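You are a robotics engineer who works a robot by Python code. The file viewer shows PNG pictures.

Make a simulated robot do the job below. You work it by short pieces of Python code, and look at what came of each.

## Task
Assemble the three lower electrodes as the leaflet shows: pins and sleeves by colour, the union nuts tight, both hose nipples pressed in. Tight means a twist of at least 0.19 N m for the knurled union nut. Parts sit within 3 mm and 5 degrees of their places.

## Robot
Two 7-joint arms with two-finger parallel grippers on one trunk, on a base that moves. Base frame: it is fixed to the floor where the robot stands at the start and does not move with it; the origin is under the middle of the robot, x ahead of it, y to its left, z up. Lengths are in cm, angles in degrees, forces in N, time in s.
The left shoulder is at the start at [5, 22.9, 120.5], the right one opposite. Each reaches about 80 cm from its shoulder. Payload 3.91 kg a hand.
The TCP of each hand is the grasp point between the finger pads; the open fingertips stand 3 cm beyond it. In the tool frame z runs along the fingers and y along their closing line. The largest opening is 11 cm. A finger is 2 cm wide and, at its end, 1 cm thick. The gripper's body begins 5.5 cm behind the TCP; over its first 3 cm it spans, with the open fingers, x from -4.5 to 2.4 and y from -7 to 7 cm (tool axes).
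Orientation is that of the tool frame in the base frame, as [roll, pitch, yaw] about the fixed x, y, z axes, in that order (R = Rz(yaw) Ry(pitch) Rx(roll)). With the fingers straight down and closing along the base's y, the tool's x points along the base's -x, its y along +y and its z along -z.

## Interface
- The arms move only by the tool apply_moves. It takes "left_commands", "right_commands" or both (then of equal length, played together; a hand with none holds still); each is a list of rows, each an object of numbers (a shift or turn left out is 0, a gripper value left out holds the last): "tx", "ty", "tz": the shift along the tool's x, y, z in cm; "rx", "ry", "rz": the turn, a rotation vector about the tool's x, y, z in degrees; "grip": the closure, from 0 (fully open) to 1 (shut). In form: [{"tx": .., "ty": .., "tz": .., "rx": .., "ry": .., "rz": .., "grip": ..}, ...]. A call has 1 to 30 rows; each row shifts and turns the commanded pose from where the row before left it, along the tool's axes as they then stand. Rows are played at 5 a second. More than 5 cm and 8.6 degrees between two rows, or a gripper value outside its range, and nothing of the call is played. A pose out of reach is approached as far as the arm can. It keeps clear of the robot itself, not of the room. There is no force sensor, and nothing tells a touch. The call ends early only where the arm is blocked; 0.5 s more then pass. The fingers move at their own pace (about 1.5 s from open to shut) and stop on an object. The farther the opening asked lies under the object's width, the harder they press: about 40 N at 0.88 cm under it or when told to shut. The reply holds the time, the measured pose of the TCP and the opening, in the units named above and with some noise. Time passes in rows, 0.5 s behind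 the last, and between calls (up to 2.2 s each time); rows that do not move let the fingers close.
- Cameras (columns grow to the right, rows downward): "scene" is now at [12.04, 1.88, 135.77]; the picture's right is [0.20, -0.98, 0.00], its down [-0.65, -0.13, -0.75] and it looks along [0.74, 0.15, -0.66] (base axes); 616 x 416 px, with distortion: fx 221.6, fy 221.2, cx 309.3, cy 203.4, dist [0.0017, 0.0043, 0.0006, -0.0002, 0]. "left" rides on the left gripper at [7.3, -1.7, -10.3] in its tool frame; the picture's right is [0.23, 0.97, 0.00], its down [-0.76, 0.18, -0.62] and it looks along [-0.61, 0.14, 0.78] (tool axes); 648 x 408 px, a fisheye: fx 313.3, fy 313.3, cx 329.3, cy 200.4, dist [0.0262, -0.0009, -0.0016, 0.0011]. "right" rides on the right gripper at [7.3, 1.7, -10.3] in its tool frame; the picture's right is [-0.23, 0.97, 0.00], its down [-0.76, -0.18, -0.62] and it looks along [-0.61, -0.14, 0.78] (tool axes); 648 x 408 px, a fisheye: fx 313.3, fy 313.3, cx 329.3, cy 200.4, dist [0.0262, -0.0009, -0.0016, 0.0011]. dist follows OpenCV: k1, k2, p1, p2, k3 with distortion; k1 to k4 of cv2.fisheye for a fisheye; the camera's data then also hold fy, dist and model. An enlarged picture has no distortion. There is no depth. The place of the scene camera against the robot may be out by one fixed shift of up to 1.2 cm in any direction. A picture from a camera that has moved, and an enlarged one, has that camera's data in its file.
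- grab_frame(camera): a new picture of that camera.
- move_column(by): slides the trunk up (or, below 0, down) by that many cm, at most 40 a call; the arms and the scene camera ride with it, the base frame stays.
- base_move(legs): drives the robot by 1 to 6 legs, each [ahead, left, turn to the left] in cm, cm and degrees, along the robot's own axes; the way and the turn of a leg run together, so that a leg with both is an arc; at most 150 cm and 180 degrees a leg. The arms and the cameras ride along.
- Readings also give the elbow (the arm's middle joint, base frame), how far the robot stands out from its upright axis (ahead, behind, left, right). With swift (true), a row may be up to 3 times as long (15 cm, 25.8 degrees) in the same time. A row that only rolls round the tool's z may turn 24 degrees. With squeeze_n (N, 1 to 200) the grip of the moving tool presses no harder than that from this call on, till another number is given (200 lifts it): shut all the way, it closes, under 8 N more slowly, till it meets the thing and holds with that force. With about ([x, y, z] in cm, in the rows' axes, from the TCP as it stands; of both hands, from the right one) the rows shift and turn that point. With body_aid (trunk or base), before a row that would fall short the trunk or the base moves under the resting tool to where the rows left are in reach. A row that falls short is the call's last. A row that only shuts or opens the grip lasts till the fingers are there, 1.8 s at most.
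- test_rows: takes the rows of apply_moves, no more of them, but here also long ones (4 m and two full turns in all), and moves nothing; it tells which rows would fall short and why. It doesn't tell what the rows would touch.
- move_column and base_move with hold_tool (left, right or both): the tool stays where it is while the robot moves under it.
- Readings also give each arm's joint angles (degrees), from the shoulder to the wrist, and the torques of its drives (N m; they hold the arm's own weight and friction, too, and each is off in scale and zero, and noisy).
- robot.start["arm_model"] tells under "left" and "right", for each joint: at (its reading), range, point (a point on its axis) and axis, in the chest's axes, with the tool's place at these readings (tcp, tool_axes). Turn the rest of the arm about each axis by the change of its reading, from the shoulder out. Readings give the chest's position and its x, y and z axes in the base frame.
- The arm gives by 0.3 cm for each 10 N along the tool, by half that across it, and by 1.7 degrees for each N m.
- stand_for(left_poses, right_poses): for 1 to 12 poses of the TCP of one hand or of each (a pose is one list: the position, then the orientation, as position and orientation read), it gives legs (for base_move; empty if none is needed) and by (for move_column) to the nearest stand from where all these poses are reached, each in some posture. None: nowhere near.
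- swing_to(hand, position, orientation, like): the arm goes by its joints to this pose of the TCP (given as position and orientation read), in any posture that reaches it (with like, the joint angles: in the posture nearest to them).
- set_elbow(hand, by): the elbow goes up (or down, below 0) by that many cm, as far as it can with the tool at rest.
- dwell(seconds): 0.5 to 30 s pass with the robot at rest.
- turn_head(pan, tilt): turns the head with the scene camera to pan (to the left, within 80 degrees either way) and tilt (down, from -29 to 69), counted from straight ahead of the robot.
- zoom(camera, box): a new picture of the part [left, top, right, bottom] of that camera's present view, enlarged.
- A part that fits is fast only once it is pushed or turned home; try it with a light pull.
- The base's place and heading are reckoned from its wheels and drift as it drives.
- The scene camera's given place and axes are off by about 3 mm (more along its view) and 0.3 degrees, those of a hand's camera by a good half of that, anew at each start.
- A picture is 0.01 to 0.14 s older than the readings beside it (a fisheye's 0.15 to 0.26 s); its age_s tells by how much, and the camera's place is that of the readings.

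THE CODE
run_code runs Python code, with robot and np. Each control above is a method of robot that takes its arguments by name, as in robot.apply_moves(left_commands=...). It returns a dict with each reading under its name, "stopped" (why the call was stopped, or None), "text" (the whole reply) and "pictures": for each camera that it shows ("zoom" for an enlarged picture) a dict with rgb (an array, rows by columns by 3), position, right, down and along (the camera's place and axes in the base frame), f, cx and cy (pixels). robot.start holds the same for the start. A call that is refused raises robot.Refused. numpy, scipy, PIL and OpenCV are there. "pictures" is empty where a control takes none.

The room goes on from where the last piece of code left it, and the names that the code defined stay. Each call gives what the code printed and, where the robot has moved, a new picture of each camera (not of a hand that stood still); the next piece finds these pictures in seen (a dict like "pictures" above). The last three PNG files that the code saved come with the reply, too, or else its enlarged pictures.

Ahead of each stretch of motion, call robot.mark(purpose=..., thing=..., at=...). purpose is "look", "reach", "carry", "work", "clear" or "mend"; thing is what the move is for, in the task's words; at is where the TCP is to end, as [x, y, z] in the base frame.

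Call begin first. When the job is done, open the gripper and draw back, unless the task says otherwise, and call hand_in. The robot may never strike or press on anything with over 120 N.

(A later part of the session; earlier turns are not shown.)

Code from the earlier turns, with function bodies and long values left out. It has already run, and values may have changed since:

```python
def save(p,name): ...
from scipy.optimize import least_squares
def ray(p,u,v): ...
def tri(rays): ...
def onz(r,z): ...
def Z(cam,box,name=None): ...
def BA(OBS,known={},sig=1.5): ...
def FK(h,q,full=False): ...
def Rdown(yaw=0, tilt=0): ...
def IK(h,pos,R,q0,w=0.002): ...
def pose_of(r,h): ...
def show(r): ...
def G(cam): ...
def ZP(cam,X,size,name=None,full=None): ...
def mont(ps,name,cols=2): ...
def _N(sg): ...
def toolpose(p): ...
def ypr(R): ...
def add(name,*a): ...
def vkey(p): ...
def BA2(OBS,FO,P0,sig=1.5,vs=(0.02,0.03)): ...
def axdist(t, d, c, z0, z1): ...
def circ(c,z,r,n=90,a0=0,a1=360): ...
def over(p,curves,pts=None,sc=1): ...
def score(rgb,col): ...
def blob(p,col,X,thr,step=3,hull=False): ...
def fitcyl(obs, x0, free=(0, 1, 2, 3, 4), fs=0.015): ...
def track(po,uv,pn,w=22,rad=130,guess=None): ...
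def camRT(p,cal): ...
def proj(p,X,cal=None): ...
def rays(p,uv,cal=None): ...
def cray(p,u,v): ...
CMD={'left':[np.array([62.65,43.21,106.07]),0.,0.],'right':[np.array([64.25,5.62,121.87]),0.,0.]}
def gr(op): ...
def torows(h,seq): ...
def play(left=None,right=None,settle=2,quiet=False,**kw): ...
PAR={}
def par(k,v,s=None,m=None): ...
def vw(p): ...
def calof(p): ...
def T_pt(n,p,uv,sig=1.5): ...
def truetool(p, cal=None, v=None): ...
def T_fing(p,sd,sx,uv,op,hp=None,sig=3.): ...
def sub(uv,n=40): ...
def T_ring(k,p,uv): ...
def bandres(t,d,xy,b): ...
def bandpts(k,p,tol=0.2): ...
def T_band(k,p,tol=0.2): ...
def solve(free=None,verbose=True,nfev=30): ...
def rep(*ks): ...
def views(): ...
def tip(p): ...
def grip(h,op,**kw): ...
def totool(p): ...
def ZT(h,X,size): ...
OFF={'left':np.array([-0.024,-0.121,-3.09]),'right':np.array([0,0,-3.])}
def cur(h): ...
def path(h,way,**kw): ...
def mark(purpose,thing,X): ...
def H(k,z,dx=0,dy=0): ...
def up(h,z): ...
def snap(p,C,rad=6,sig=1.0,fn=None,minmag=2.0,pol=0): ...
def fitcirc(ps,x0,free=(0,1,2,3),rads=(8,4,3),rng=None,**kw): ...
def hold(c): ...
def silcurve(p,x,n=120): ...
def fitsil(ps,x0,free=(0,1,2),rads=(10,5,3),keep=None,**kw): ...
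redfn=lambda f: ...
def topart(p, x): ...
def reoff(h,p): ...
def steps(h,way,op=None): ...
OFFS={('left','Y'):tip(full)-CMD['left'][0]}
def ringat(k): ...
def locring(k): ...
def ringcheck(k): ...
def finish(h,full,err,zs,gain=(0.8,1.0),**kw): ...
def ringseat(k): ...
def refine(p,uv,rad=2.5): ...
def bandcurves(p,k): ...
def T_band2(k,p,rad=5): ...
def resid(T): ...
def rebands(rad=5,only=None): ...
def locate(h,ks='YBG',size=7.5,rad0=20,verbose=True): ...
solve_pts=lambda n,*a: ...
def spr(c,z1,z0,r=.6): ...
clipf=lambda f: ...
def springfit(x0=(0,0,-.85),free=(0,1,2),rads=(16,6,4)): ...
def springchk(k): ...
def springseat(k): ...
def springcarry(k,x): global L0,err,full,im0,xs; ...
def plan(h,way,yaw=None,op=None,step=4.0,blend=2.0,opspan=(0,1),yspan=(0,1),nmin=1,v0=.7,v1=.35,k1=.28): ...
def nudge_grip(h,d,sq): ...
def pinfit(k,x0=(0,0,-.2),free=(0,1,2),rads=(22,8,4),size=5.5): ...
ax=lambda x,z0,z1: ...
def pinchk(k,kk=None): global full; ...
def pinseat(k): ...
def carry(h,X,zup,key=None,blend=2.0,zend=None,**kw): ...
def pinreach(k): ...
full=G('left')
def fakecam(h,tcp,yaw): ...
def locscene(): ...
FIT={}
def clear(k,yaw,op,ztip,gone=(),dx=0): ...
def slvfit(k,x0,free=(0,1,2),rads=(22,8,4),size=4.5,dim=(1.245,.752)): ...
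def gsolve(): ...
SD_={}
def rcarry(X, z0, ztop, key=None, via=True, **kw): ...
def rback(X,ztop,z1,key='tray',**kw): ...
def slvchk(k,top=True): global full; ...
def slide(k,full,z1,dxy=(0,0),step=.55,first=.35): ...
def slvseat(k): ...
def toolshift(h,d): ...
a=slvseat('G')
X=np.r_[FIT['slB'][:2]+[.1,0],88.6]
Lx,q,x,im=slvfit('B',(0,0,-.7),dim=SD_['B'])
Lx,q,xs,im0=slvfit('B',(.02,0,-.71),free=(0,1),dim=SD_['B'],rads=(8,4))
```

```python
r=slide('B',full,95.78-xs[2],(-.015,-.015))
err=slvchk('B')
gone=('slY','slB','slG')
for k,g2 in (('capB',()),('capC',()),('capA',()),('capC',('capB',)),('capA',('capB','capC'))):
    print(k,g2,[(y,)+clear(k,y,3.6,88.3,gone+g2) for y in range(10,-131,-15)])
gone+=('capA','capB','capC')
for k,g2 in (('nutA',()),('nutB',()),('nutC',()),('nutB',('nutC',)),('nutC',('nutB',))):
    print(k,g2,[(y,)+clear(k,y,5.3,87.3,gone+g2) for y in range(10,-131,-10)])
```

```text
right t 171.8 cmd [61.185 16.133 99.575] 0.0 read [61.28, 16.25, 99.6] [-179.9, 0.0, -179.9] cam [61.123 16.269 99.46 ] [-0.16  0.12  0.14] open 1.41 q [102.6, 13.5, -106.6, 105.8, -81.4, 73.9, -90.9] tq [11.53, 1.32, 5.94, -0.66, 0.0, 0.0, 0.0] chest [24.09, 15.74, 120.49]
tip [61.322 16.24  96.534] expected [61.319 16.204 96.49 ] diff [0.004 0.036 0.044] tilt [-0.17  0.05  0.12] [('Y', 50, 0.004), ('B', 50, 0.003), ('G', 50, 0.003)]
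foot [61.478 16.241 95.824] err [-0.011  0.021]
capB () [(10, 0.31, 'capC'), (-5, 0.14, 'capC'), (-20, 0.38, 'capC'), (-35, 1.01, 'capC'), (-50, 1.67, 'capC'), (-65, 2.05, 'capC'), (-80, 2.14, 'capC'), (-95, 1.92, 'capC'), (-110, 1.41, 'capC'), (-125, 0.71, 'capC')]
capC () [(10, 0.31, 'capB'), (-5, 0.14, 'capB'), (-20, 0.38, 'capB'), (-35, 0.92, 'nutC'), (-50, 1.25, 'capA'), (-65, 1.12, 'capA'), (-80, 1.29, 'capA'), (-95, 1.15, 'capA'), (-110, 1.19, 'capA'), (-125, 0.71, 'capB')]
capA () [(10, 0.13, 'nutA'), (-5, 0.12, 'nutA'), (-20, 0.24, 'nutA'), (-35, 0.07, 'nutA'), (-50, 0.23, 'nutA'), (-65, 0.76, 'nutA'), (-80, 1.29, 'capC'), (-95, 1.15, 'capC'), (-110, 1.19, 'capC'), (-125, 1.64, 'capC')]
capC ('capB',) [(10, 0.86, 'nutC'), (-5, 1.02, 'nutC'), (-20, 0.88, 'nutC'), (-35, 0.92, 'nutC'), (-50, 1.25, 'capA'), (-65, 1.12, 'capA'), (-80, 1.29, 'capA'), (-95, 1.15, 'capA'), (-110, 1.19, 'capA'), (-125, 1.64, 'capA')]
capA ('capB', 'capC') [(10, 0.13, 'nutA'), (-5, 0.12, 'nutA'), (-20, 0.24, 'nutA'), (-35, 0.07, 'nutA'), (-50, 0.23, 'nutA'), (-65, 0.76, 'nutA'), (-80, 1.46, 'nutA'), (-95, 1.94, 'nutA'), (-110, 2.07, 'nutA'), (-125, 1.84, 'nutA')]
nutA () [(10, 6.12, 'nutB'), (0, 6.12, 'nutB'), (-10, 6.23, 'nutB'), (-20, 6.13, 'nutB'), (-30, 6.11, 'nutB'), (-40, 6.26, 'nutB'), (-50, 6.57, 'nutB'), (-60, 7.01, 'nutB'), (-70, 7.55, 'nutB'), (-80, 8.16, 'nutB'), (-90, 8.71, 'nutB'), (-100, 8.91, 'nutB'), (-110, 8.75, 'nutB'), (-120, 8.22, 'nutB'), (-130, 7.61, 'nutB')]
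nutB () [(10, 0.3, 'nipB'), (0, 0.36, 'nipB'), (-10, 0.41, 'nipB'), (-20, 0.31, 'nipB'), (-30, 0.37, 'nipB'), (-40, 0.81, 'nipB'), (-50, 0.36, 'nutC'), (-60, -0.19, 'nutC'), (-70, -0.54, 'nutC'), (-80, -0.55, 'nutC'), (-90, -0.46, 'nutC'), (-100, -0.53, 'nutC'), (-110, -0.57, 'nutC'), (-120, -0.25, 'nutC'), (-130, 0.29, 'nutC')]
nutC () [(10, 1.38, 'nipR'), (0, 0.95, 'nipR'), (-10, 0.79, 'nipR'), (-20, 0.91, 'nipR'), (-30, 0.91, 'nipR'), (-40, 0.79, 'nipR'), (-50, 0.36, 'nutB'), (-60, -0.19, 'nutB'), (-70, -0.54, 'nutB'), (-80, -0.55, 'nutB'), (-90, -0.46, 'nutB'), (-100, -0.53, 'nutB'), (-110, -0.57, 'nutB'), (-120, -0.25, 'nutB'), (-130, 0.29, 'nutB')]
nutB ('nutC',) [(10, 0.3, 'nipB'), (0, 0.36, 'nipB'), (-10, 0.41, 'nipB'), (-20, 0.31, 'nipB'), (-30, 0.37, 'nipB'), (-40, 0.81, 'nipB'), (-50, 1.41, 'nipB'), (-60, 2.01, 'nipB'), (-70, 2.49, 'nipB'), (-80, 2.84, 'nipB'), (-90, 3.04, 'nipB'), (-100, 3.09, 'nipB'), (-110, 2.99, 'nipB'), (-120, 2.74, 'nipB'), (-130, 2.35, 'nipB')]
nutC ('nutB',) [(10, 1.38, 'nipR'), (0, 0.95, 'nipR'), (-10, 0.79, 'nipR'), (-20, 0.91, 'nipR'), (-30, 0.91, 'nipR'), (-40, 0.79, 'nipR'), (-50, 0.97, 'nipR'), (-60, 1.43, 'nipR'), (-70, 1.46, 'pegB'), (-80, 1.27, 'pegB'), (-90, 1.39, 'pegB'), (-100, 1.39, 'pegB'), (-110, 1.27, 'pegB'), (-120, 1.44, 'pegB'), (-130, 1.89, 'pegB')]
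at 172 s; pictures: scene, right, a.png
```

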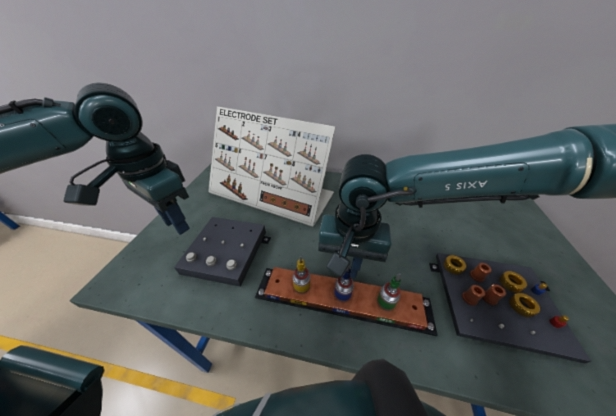

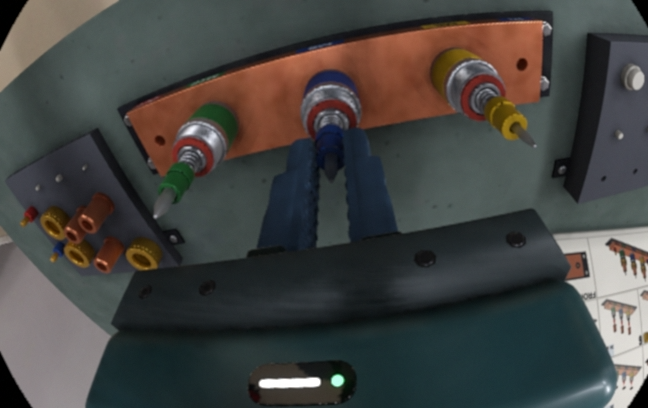

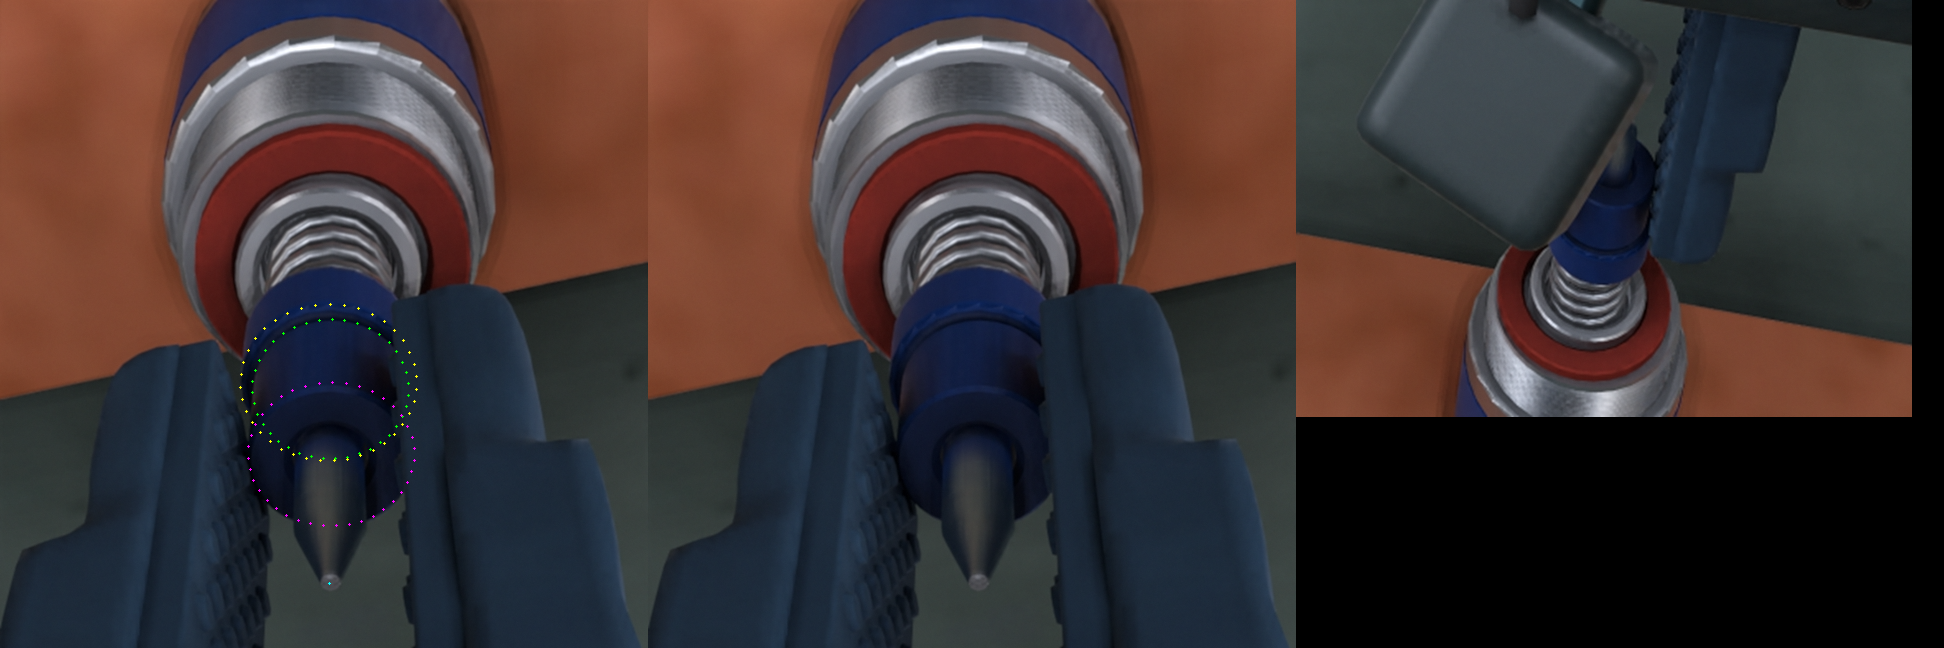

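```python
mark('clear','sleeve',H('B',96.5))
r=grip('right',2.6,settle=1)
a=slvseat('B')
OFFS['right','tray']=np.array([-.02,.05,-3.02])
X=np.r_[PAR['capB'][:2],91.2];mark('reach','cap',np.r_[X[:2],88.95])
r=play(right=rback(X,101.5,96,yaw=-40,yspan=(.2,.8),op=3.7,opspan=(.2,.7)))
def capfit(x0,free=(0,1,2),rads=(20,8,3),size=6.5):
    Lx=ZT('right',[0,0,x0[2]-1.6],size);q=totool(Lx);x=np.array([*x0,.784])
    x,e,ob=fitcirc([q],x,free=(0,1),rads=rads,minmag=4)
    # bore and outer edge of the top face together give the depth
    for it in range(2):
        o1=snap(q,circ(x,x[2],.784,72),3,minmag=4);o2=snap(q,circ(x,x[2],CAPR,72),3,minmag=4);R1,R2=rays(q,o1),rays(q,o2);y0=x[:3].copy()
        def f(y):
            z=y0.copy();z[list(free)]=y
            return np.r_[axdist(*R1,z,z[2],z[2])-.784,axdist(*R2,z,z[2],z[2])-CAPR]
        s=least_squares(f,y0[list(free)],loss='cauchy',f_scale=.008);x[list(free)]=s.x
    zb=x[2]-3.92
    xb,eb,ob=fitcirc([q],[x[0],x[1],zb,1.47],free=(0,1),rng=(115,225),rads=(12,4),minmag=3)
    print('cap top',x[:3],round(float(np.median(abs(s.fun))),4),'foot',xb[:3],round(eb,4))
    return Lx,q,x[:3],over(q,[circ(x,x[2],.784,40),circ(x,x[2],CAPR,50),circ(x,zb,1.47,50),circ(x,zb+.4,1.47,50)])
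CAPR=1.2
Lx,q,x,im=capfit((0,0,-.7),free=(0,1))
mont(list(a)+[im],'a.png',3)
```

```text
right t 172.6 cmd [61.185 16.133 99.575] 0.0 read [61.28, 16.25, 99.6] [-179.9, 0.0, -179.9] cam [61.112 16.269 99.459] [-0.16  0.13  0.14] open 2.66 q [102.6, 13.5, -106.6, 105.8, -81.4, 73.9, -90.9] tq [11.84, 0.64, 6.02, -0.74, -0.01, -0.02, 0.0] chest [24.09, 15.74, 120.49]
tip [61.304 16.23  96.535] expected [61.319 16.204 96.49 ] diff [-0.015  0.026  0.045] tilt [-0.18  0.07  0.11] [('Y', 50, 0.003), ('B', 50, 0.003), ('G', 50, 0.004)]
right t 176.7 cmd [ 66.534 -11.951  94.22 ] -40.0 read [66.57, -11.85, 94.21] [-179.8, -0.1, 139.8] cam [ 66.312 -11.946  94.078] [-0.16  0.23 -0.13] open 3.67 q [99.9, 57.7, -116.4, 109.1, -90.7, 71.5, -89.7] tq [10.49, -0.98, 6.15, 0.18, 0.01, 0.01, -0.02] chest [24.09, 15.74, 120.55]
cap top [ 0.056  0.015 -0.7  ] 0.0045 foot [ 0.194 -0.004 -4.62 ] 0.0064
at 177 s; pictures: scene, right, a.png
```

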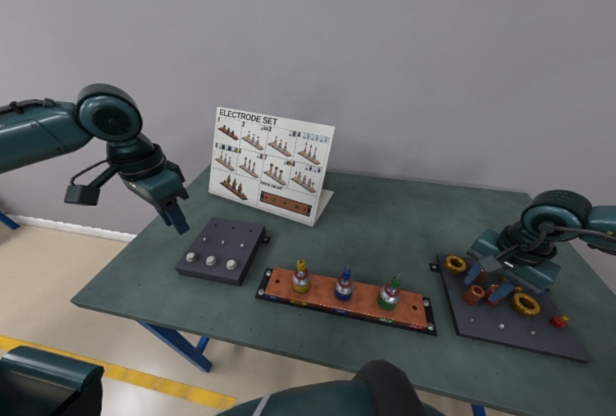

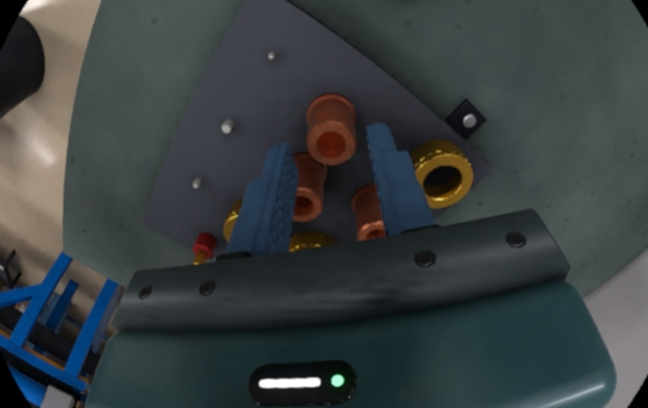

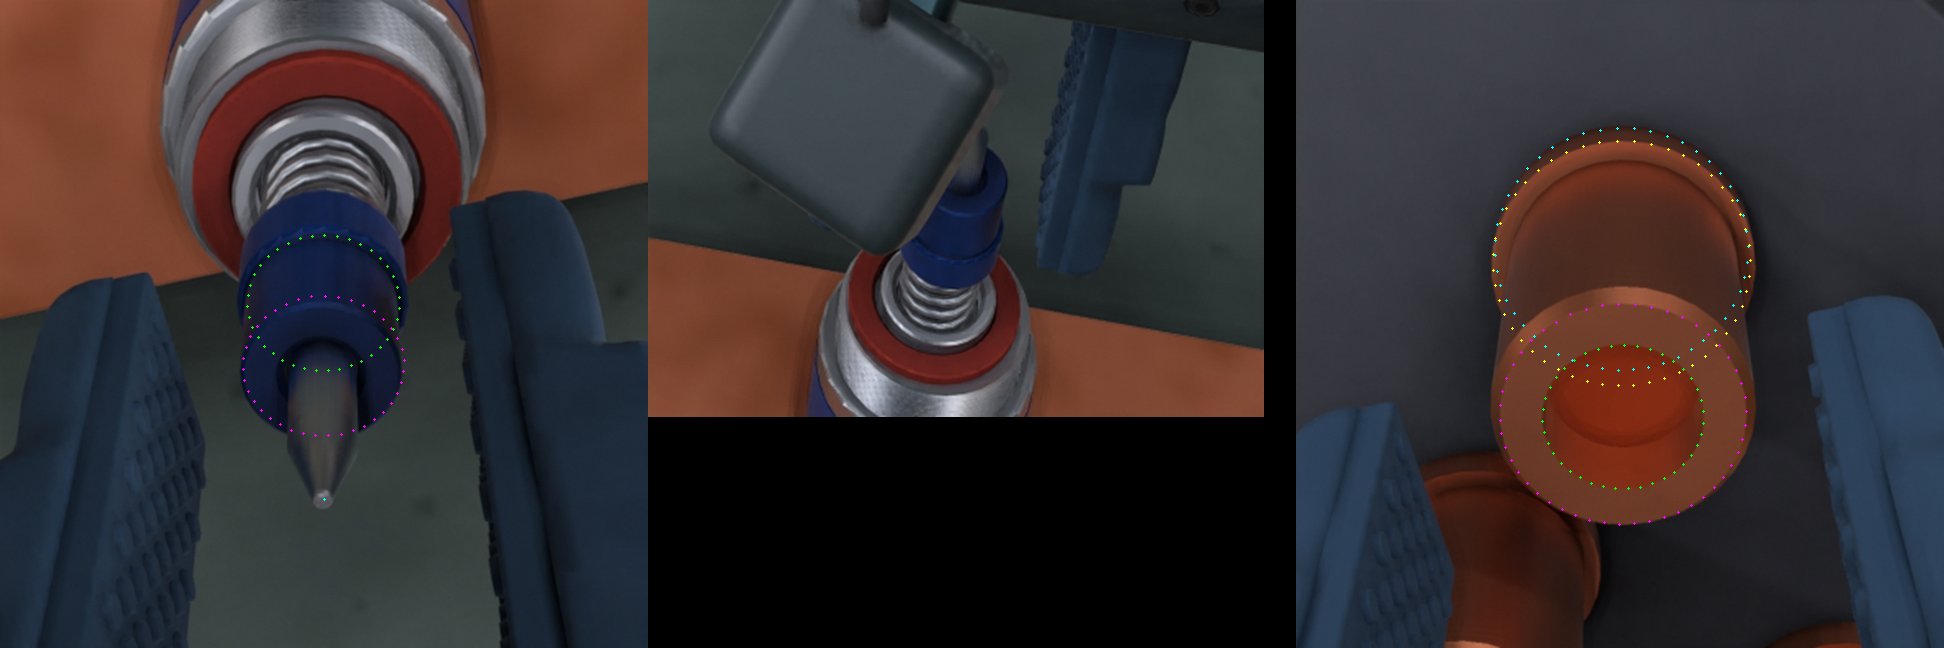

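```python
def capfit(x0,free=(0,1,2),rads=(20,8,3),size=6.5,cal=False):
    Lx=ZT('right',[0,0,x0[2]-1.6],size);q=totool(Lx);x=np.array([*x0,.784])
    x,e,ob=fitcirc([q],x,free=(0,1),rads=rads,minmag=4)
    for it in range(2):
        o1=snap(q,circ(x,x[2],.784,72),3,minmag=4);o2=snap(q,circ(x,x[2],CAPR,72),3,minmag=4);R1,R2=rays(q,o1),rays(q,o2);y0=x[:3].copy()
        def f(y):
            z=y0.copy();z[list(free)]=y
            return np.r_[axdist(*R1,z,z[2],z[2])-.784,axdist(*R2,z,z[2],z[2])-CAPR]
        s=least_squares(f,y0[list(free)],loss='cauchy',f_scale=.008);x[list(free)]=s.x
    zb=x[2]-3.92
    xb,eb,ob=fitcirc([q],[x[0],x[1],zb+.4,FLR],free=(3,) if cal else (0,1),rng=(115,225),rads=(6,3),minmag=3,pol=-1)
    print('cap top',x[:3],round(float(np.median(abs(s.fun))),4),'flange',xb,round(eb,4))
    return Lx,q,x[:3],over(q,[circ(x,x[2],.784,40),circ(x,x[2],CAPR,50),circ(x,zb,1.49,50),circ(x,zb+.4,FLR,50)]),xb
FLR=1.47
Lx,q,x,im,xb=capfit((.05,0,-.7),cal=True)
r=play(right=plan('right',[CMD['right'][0]+toolshift('right',[.03,.01,-2.25])]))
Lx,q,x,im,xb=capfit((0,0,1.55),cal=True)
mont([im,Lx],'a.png')
```

```text
cap top [ 0.02   0.022 -0.633] 0.0025 flange [ 0.02   0.022 -4.153  1.457] 0.0051
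right t 178.2 cmd [ 66.563 -11.963  91.97 ] -40.0 read [66.64, -11.8, 91.97] [-179.8, -0.1, 139.8] cam [ 66.537 -11.986  91.94 ] [-0.09  0.26 -0.14] open 3.67 q [98.2, 56.3, -118.7, 107.6, -92.1, 68.0, -89.4] tq [10.66, -0.73, 6.1, 0.35, -0.02, -0.01, -0.01] chest [24.19, 15.84, 120.56]
cap top [-0.065 -0.087  1.586] 0.0027 flange [-0.065 -0.087 -1.934  1.454] 0.0048
at 178 s; pictures: scene, right, a.png
```

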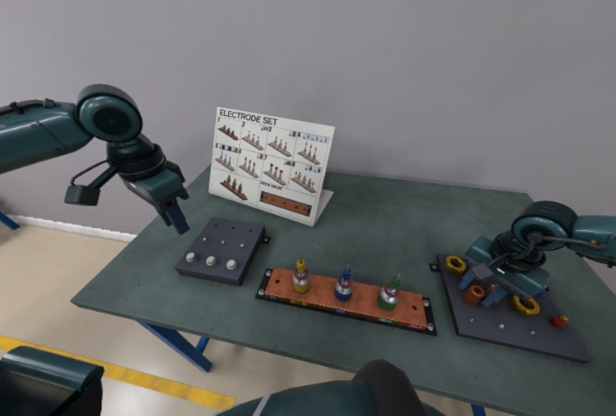

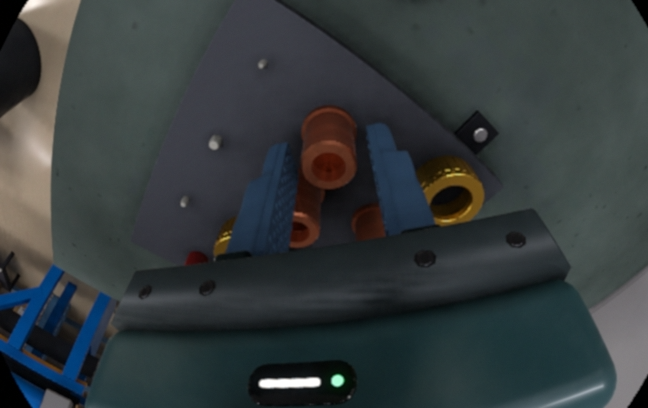

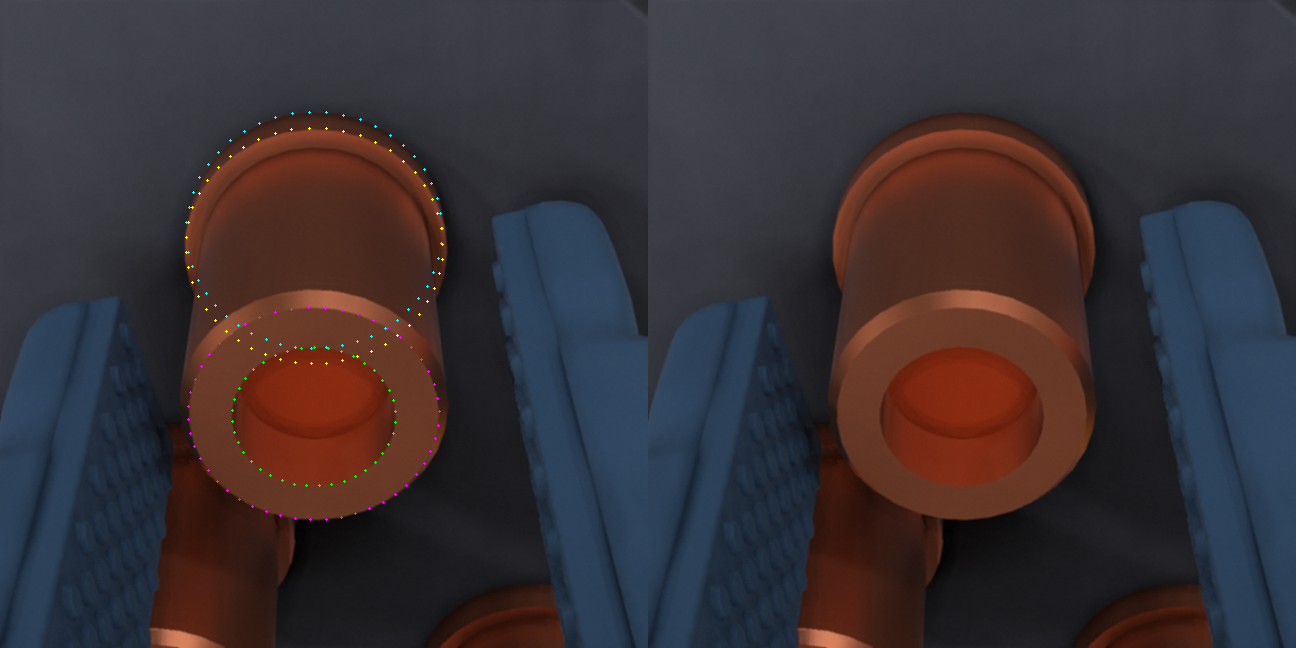

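```python
FLR=1.455
def capchk(k):
    global full,xs
    full,ims=locate('right')
    Lx,q,xt,im,xb=capfit(xc,free=(0,1),rads=(6,3),size=8)
    xs=np.array([xt[0]+np.clip(xb[0]-xt[0],-.15,.15)*.7,xt[1],xt[2]-3.92,0,0])
    Xb=topart(full,xs);Xt=topart(full,xt);print('foot',Xb,'err',Xb[:2]-PAR['h'+k],'top err',Xt[:2]-PAR['h'+k])
    mont([im,Lx,ZP('scene',H(k,Xb[2]),8)],'a.png',3);return Xb[:2]-PAR['h'+k]
def capcarry(k,x):
    global xc
    nudge_grip('right',toolshift('right',[0,x[1]*.9,0]) if abs(x[1])>.05 else [0,0,0],15)
    Lx,q,xc,im,xb=capfit((x[0],0,x[2]),free=(0,1),rads=(10,3))
    mark('carry','cap',H(k,93.1+3.92-xc[2]))
    r=play(right=rcarry(H(k,97.5+3.92-xc[2],-xc[0],0),96,104.5,k,yaw=0,yspan=(.1,.7),blend=2.0),settle=2)
    return capchk(k)
err=capcarry('Y',x)
```

```text
opening 2.58
cap top [-0.044 -0.01   1.586] 0.0062 flange [-0.06   0.005 -1.934  1.455] 0.0055
right t 185.5 cmd [ 61.32   25.679 102.853] 0.0 read [61.39, 25.82, 102.72] [-179.8, -0.1, 179.7] cam [ 61.334  25.835 102.676] [-0.3   0.11 -0.24] open 2.58 q [104.8, -3.3, -102.8, 88.9, -74.5, 77.2, -91.1] tq [11.79, 1.81, 6.57, -1.56, -0.02, 0.0, -0.03] chest [24.08, 15.78, 120.47]
tip [61.47  25.78  99.702] expected [61.506 25.699 99.834] diff [-0.036  0.081 -0.132] tilt [-0.32  0.07 -0.2 ] [('Y', 48, 0.003), ('B', 50, 0.003), ('G', 50, 0.003)]
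cap top [-0.045 -0.01   1.586] 0.005 flange [-0.06  -0.005 -1.934  1.455] 0.0034
foot [61.412 25.758 97.368] err [-0.05   0.058] top err [-0.035  0.08 ]
at 186 s; pictures: scene, right, a.png
```

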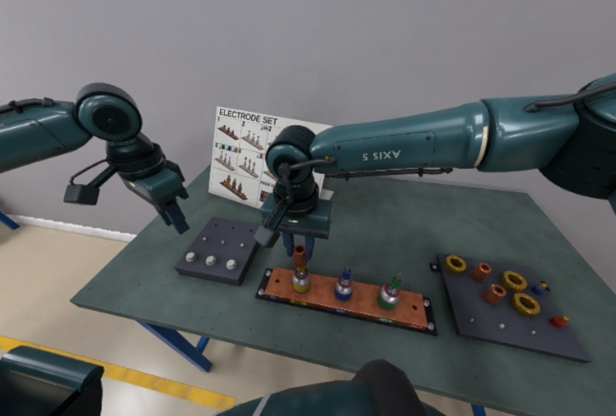

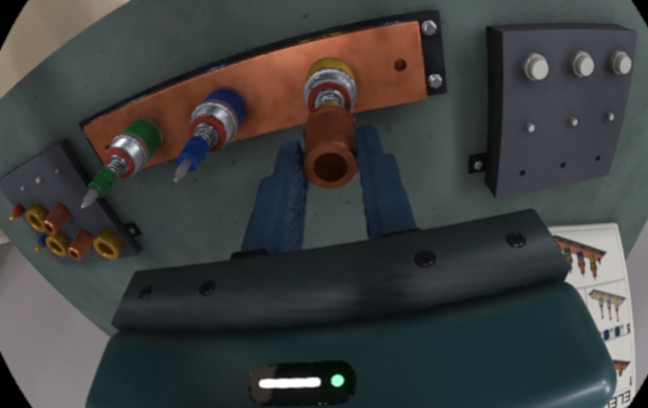

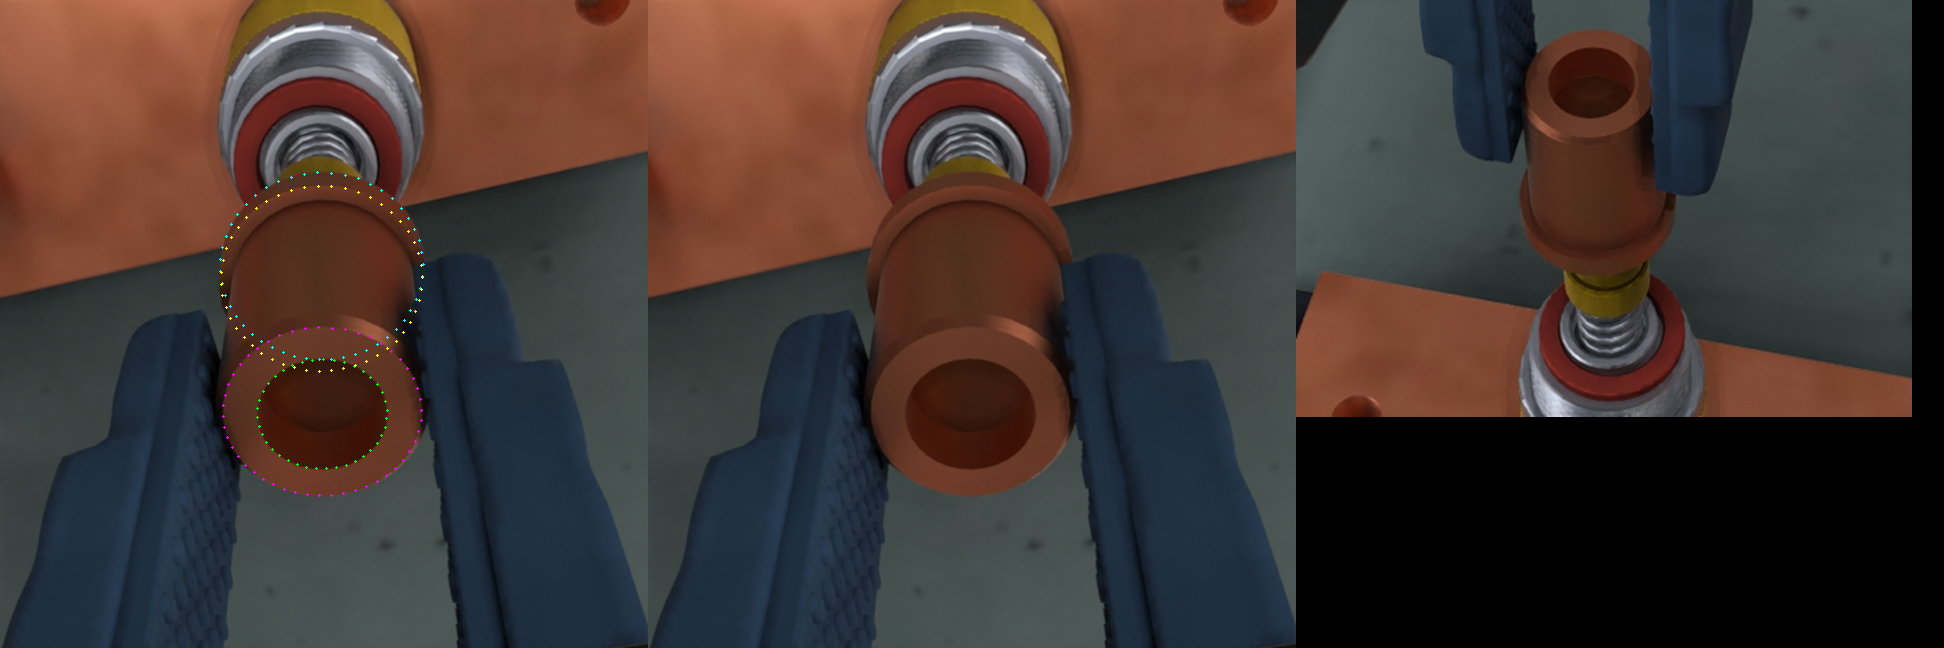

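```python
r=slide('Y',full,94.35-xs[2],(-.015,-.005),step=.7)
err=capchk('Y')
```

```text
right t 187.2 cmd [61.355 25.616 99.835] 0.0 read [61.62, 25.71, 99.63] [-179.8, -0.1, 179.7] cam [61.386 25.679 99.688] [-0.21  0.14 -0.27] open 2.58 q [101.9, -3.7, -105.3, 89.0, -77.2, 74.7, -90.5] tq [12.54, 2.13, 6.53, -1.23, 0.03, 0.0, -0.03] chest [24.08, 15.77, 120.47]
tip [61.56  25.663 96.702] expected [61.505 25.717 96.684] diff [ 0.055 -0.054  0.018] tilt [-0.3   0.08 -0.21] [('Y', 49, 0.004), ('B', 50, 0.004), ('G', 50, 0.004)]
cap top [-0.044 -0.009  1.586] 0.005 flange [-0.06  -0.005 -1.934  1.455] 0.0032
foot [61.501 25.642 94.368] err [ 0.039 -0.057] top err [ 0.056 -0.037]
at 187 s; pictures: scene, right, a.png
```

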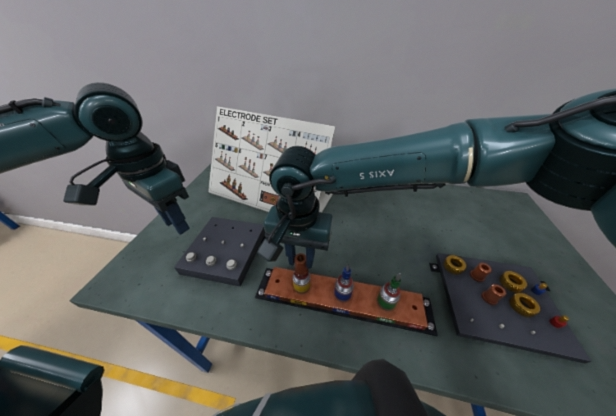

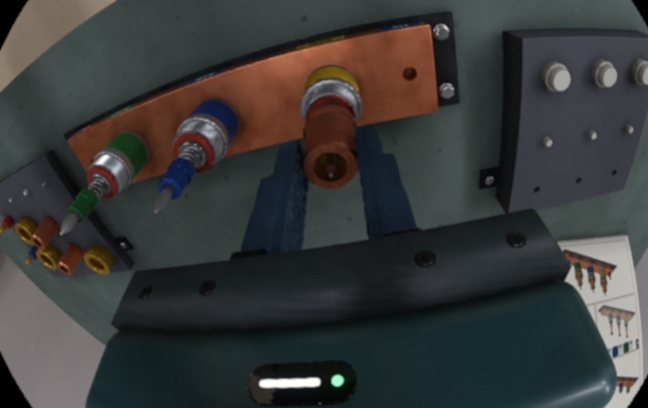

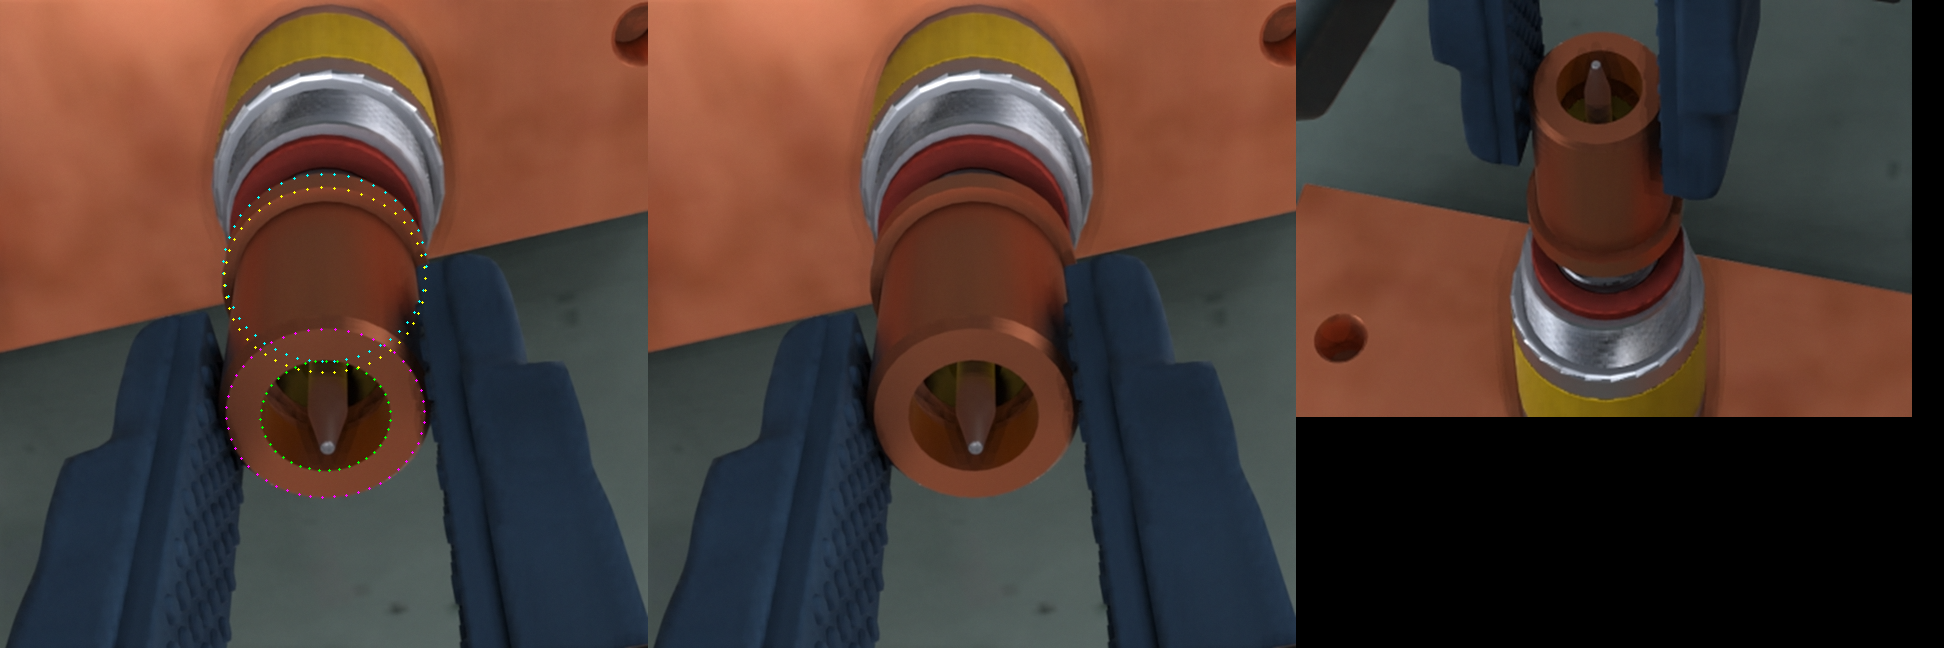

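```python
r=slide('Y',full,93.1-xs[2],(0,-.015),step=.3,first=.15)
err=capchk('Y')
```

```text
right t 188.9 cmd [61.316 25.658 98.567] 0.0 read [61.44, 25.83, 98.38] [-179.8, -0.1, 179.7] cam [61.233 25.78  98.333] [-0.18  0.1  -0.3 ] open 2.58 q [100.7, -4.2, -106.4, 88.7, -78.4, 73.6, -90.2] tq [12.09, 1.4, 6.47, -1.27, 0.01, -0.03, -0.02] chest [24.07, 15.77, 120.47]
tip [61.479 25.74  95.467] expected [61.521 25.705 95.434] diff [-0.042  0.035  0.034] tilt [-0.27  0.03 -0.22] [('Y', 50, 0.002), ('B', 50, 0.004), ('G', 50, 0.005)]
cap top [-0.044 -0.006  1.586] 0.0055 flange [-0.056 -0.009 -1.934  1.455] 0.0033
foot [61.425 25.723 93.134] err [-0.037  0.023] top err [-0.026  0.042]
at 189 s; pictures: scene, right, a.png
```

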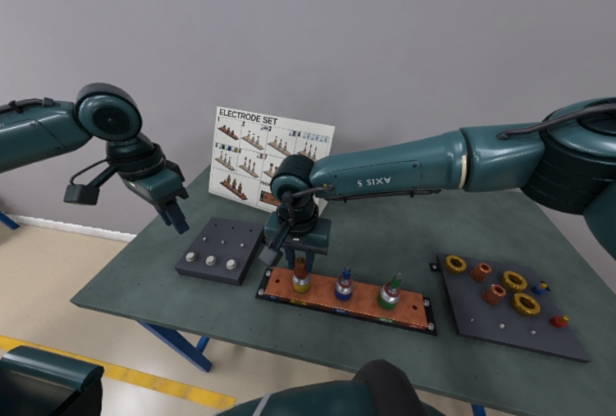

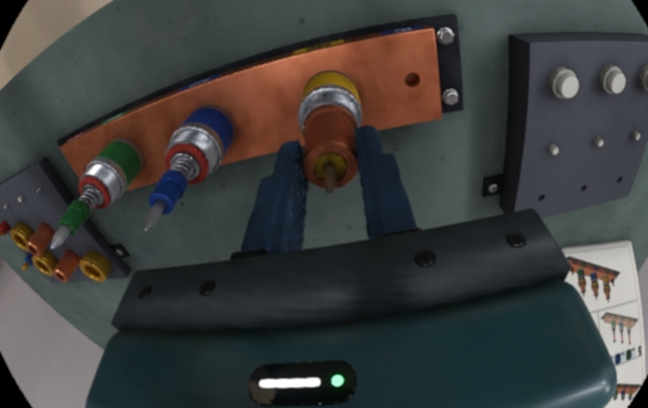

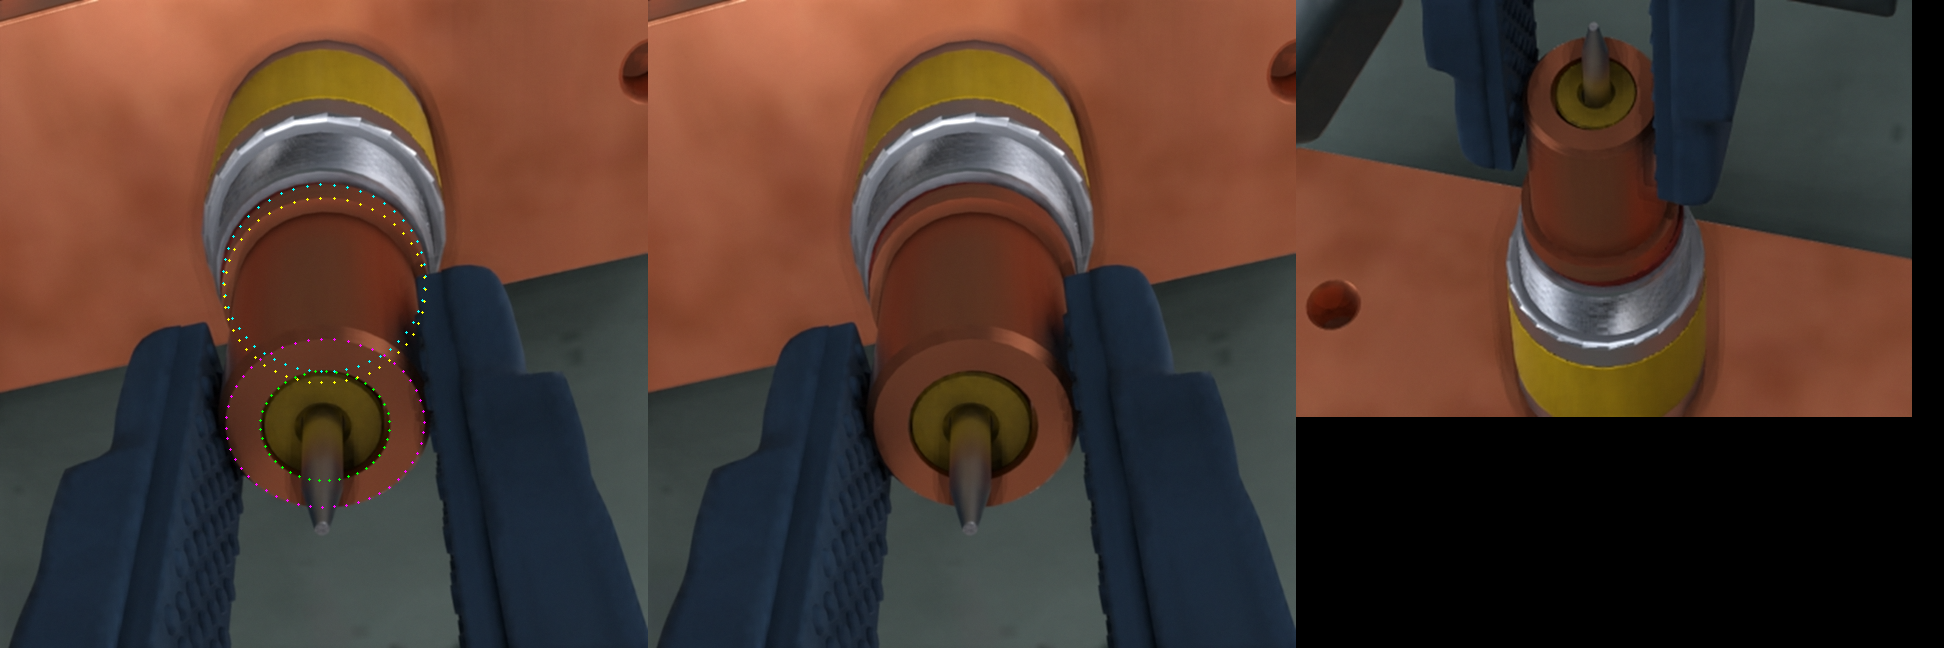

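```python
def capseat(k):
    full,ims=locate('right');OFFS['right',k]=tip(full)-CMD['right'][0];OFF['right']=OFFS['right',k].copy()
    Lx,q,xt,im,xb=capfit(xc,rads=(6,3),size=7);Xt=topart(full,xt);print('cap top in base',Xt,Xt[:2]-PAR['h'+k])
    return im,ZP('left',H(k,94.5),8)
mark('clear','cap',H('Y',95.45))
r=grip('right',3.7,settle=1)
a=capseat('Y')
X=np.r_[FIT['capC'][:2]+[-.03,.01],88.95];mark('reach','cap',X)
r=play(right=rback(X,101.7,96))
Lx,q,x,im,xb=capfit((0,0,1.55))
mont(list(a)+[im],'a.png',3)
```

```text
right t 189.7 cmd [61.316 25.658 98.567] 0.0 read [61.44, 25.84, 98.39] [-179.8, -0.1, 179.7] cam [61.233 25.791 98.333] [-0.17  0.1  -0.31] open 3.68 q [100.7, -4.2, -106.4, 88.7, -78.4, 73.6, -90.2] tq [11.76, 1.17, 6.13, -0.92, -0.01, -0.02, -0.03] chest [24.07, 15.77, 120.47]
tip [61.487 25.746 95.429] expected [61.521 25.705 95.434] diff [-0.034  0.041 -0.005] tilt [-0.26  0.03 -0.23] [('Y', 50, 0.003), ('B', 50, 0.004), ('G', 50, 0.004)]
cap top [-0.077 -0.011  1.64 ] 0.0021 flange [-0.081 -0.008 -1.88   1.455] 0.0036
cap top in base [61.41  25.743 97.069] [-0.052  0.044]
right t 194.6 cmd [ 67.563 -16.3    91.97 ] 0.0 read [67.72, -16.14, 91.79] [-179.8, -0.1, 179.7] cam [ 67.486 -16.271  91.912] [-0.2   0.03 -0.28] open 3.68 q [97.2, 60.9, -117.0, 103.6, -91.6, 69.2, -137.6] tq [10.17, -0.75, 6.07, 0.27, 0.0, -0.02, -0.01] chest [24.07, 15.77, 120.44]
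cap top [-0.044 -0.067  1.578] 0.0023 flange [-0.047 -0.055 -1.942  1.455] 0.0048
at 195 s; pictures: scene, right, a.png
```

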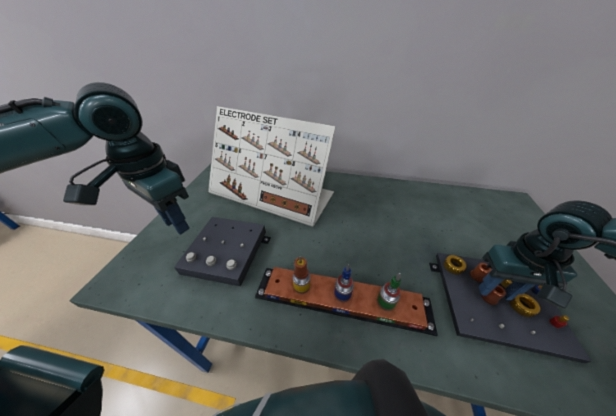

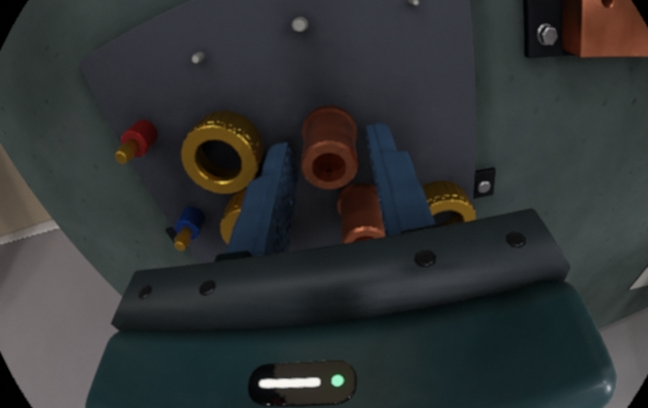

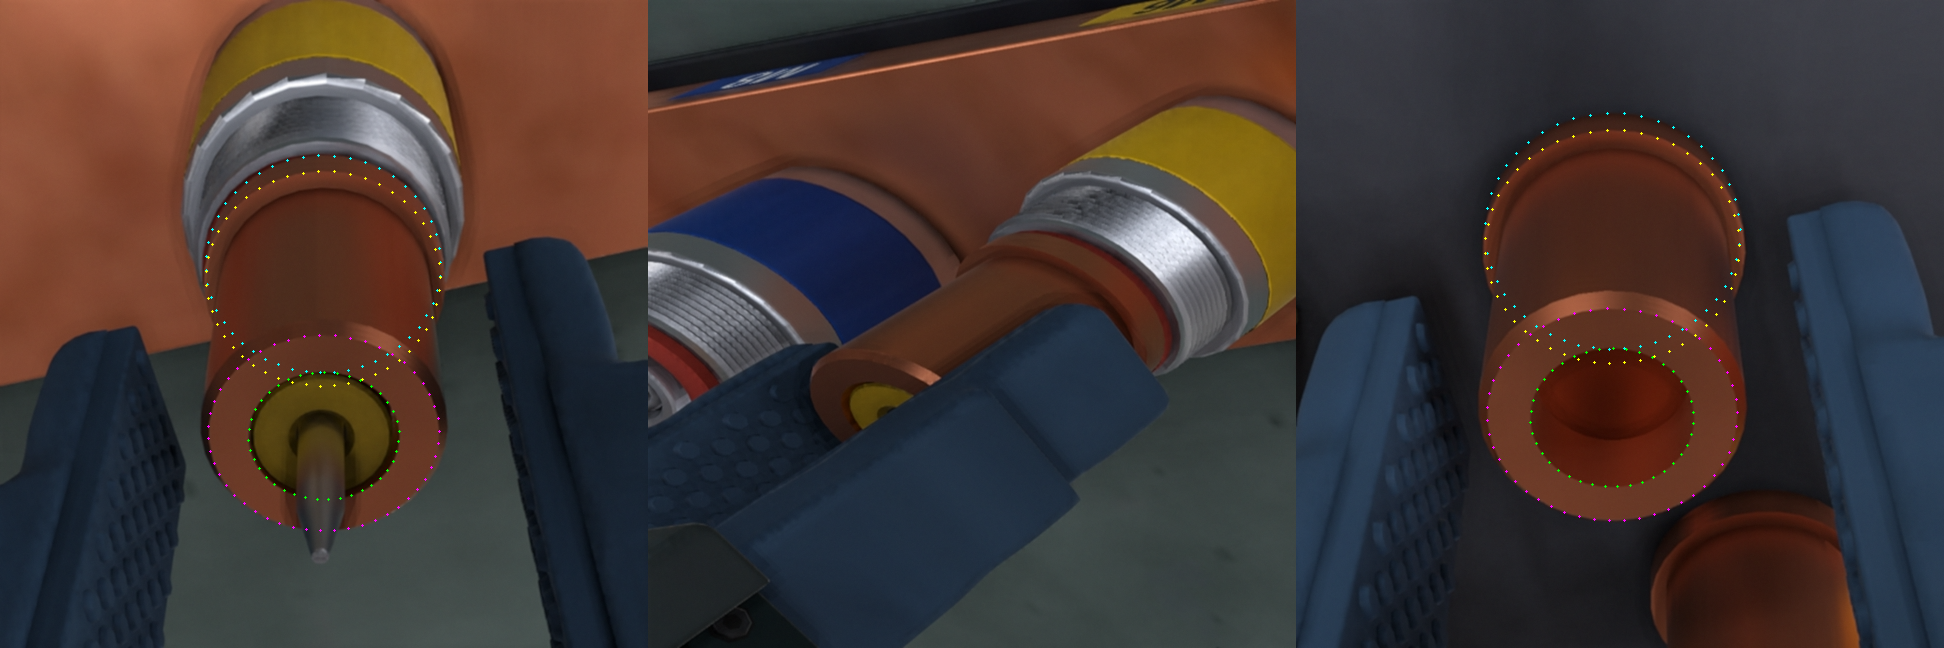

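```python
import inspect
err=capcarry('B',x)
```

```text
opening 2.58
cap top [-0.018 -0.012  1.578] 0.0054 flange [-0.039  0.007 -1.942  1.455] 0.0054
right t 201.2 cmd [ 61.387  16.122 102.882] 0.0 read [61.55, 16.3, 102.8] [-179.8, 0.2, 179.6] cam [ 61.355  16.273 102.735] [-0.16 -0.08 -0.3 ] open 2.58 q [107.0, 13.8, -105.2, 105.5, -76.6, 75.6, -92.0] tq [11.54, 0.85, 6.12, -1.12, -0.1, -0.11, 0.06] chest [24.07, 15.77, 120.42]
tip [61.485 16.25  99.773] expected [61.506 16.22  99.842] diff [-0.021  0.03  -0.069] tilt [-0.2  -0.12 -0.21] [('Y', 50, 0.003), ('B', 50, 0.004), ('G', 50, 0.004)]
cap top [-0.02  -0.013  1.578] 0.0043 flange [-0.038 -0.008 -1.942  1.455] 0.0028
foot [61.457 16.229 97.431] err [-0.031  0.009] top err [-0.027  0.022]
at 201 s; pictures: scene, right, a.png
```

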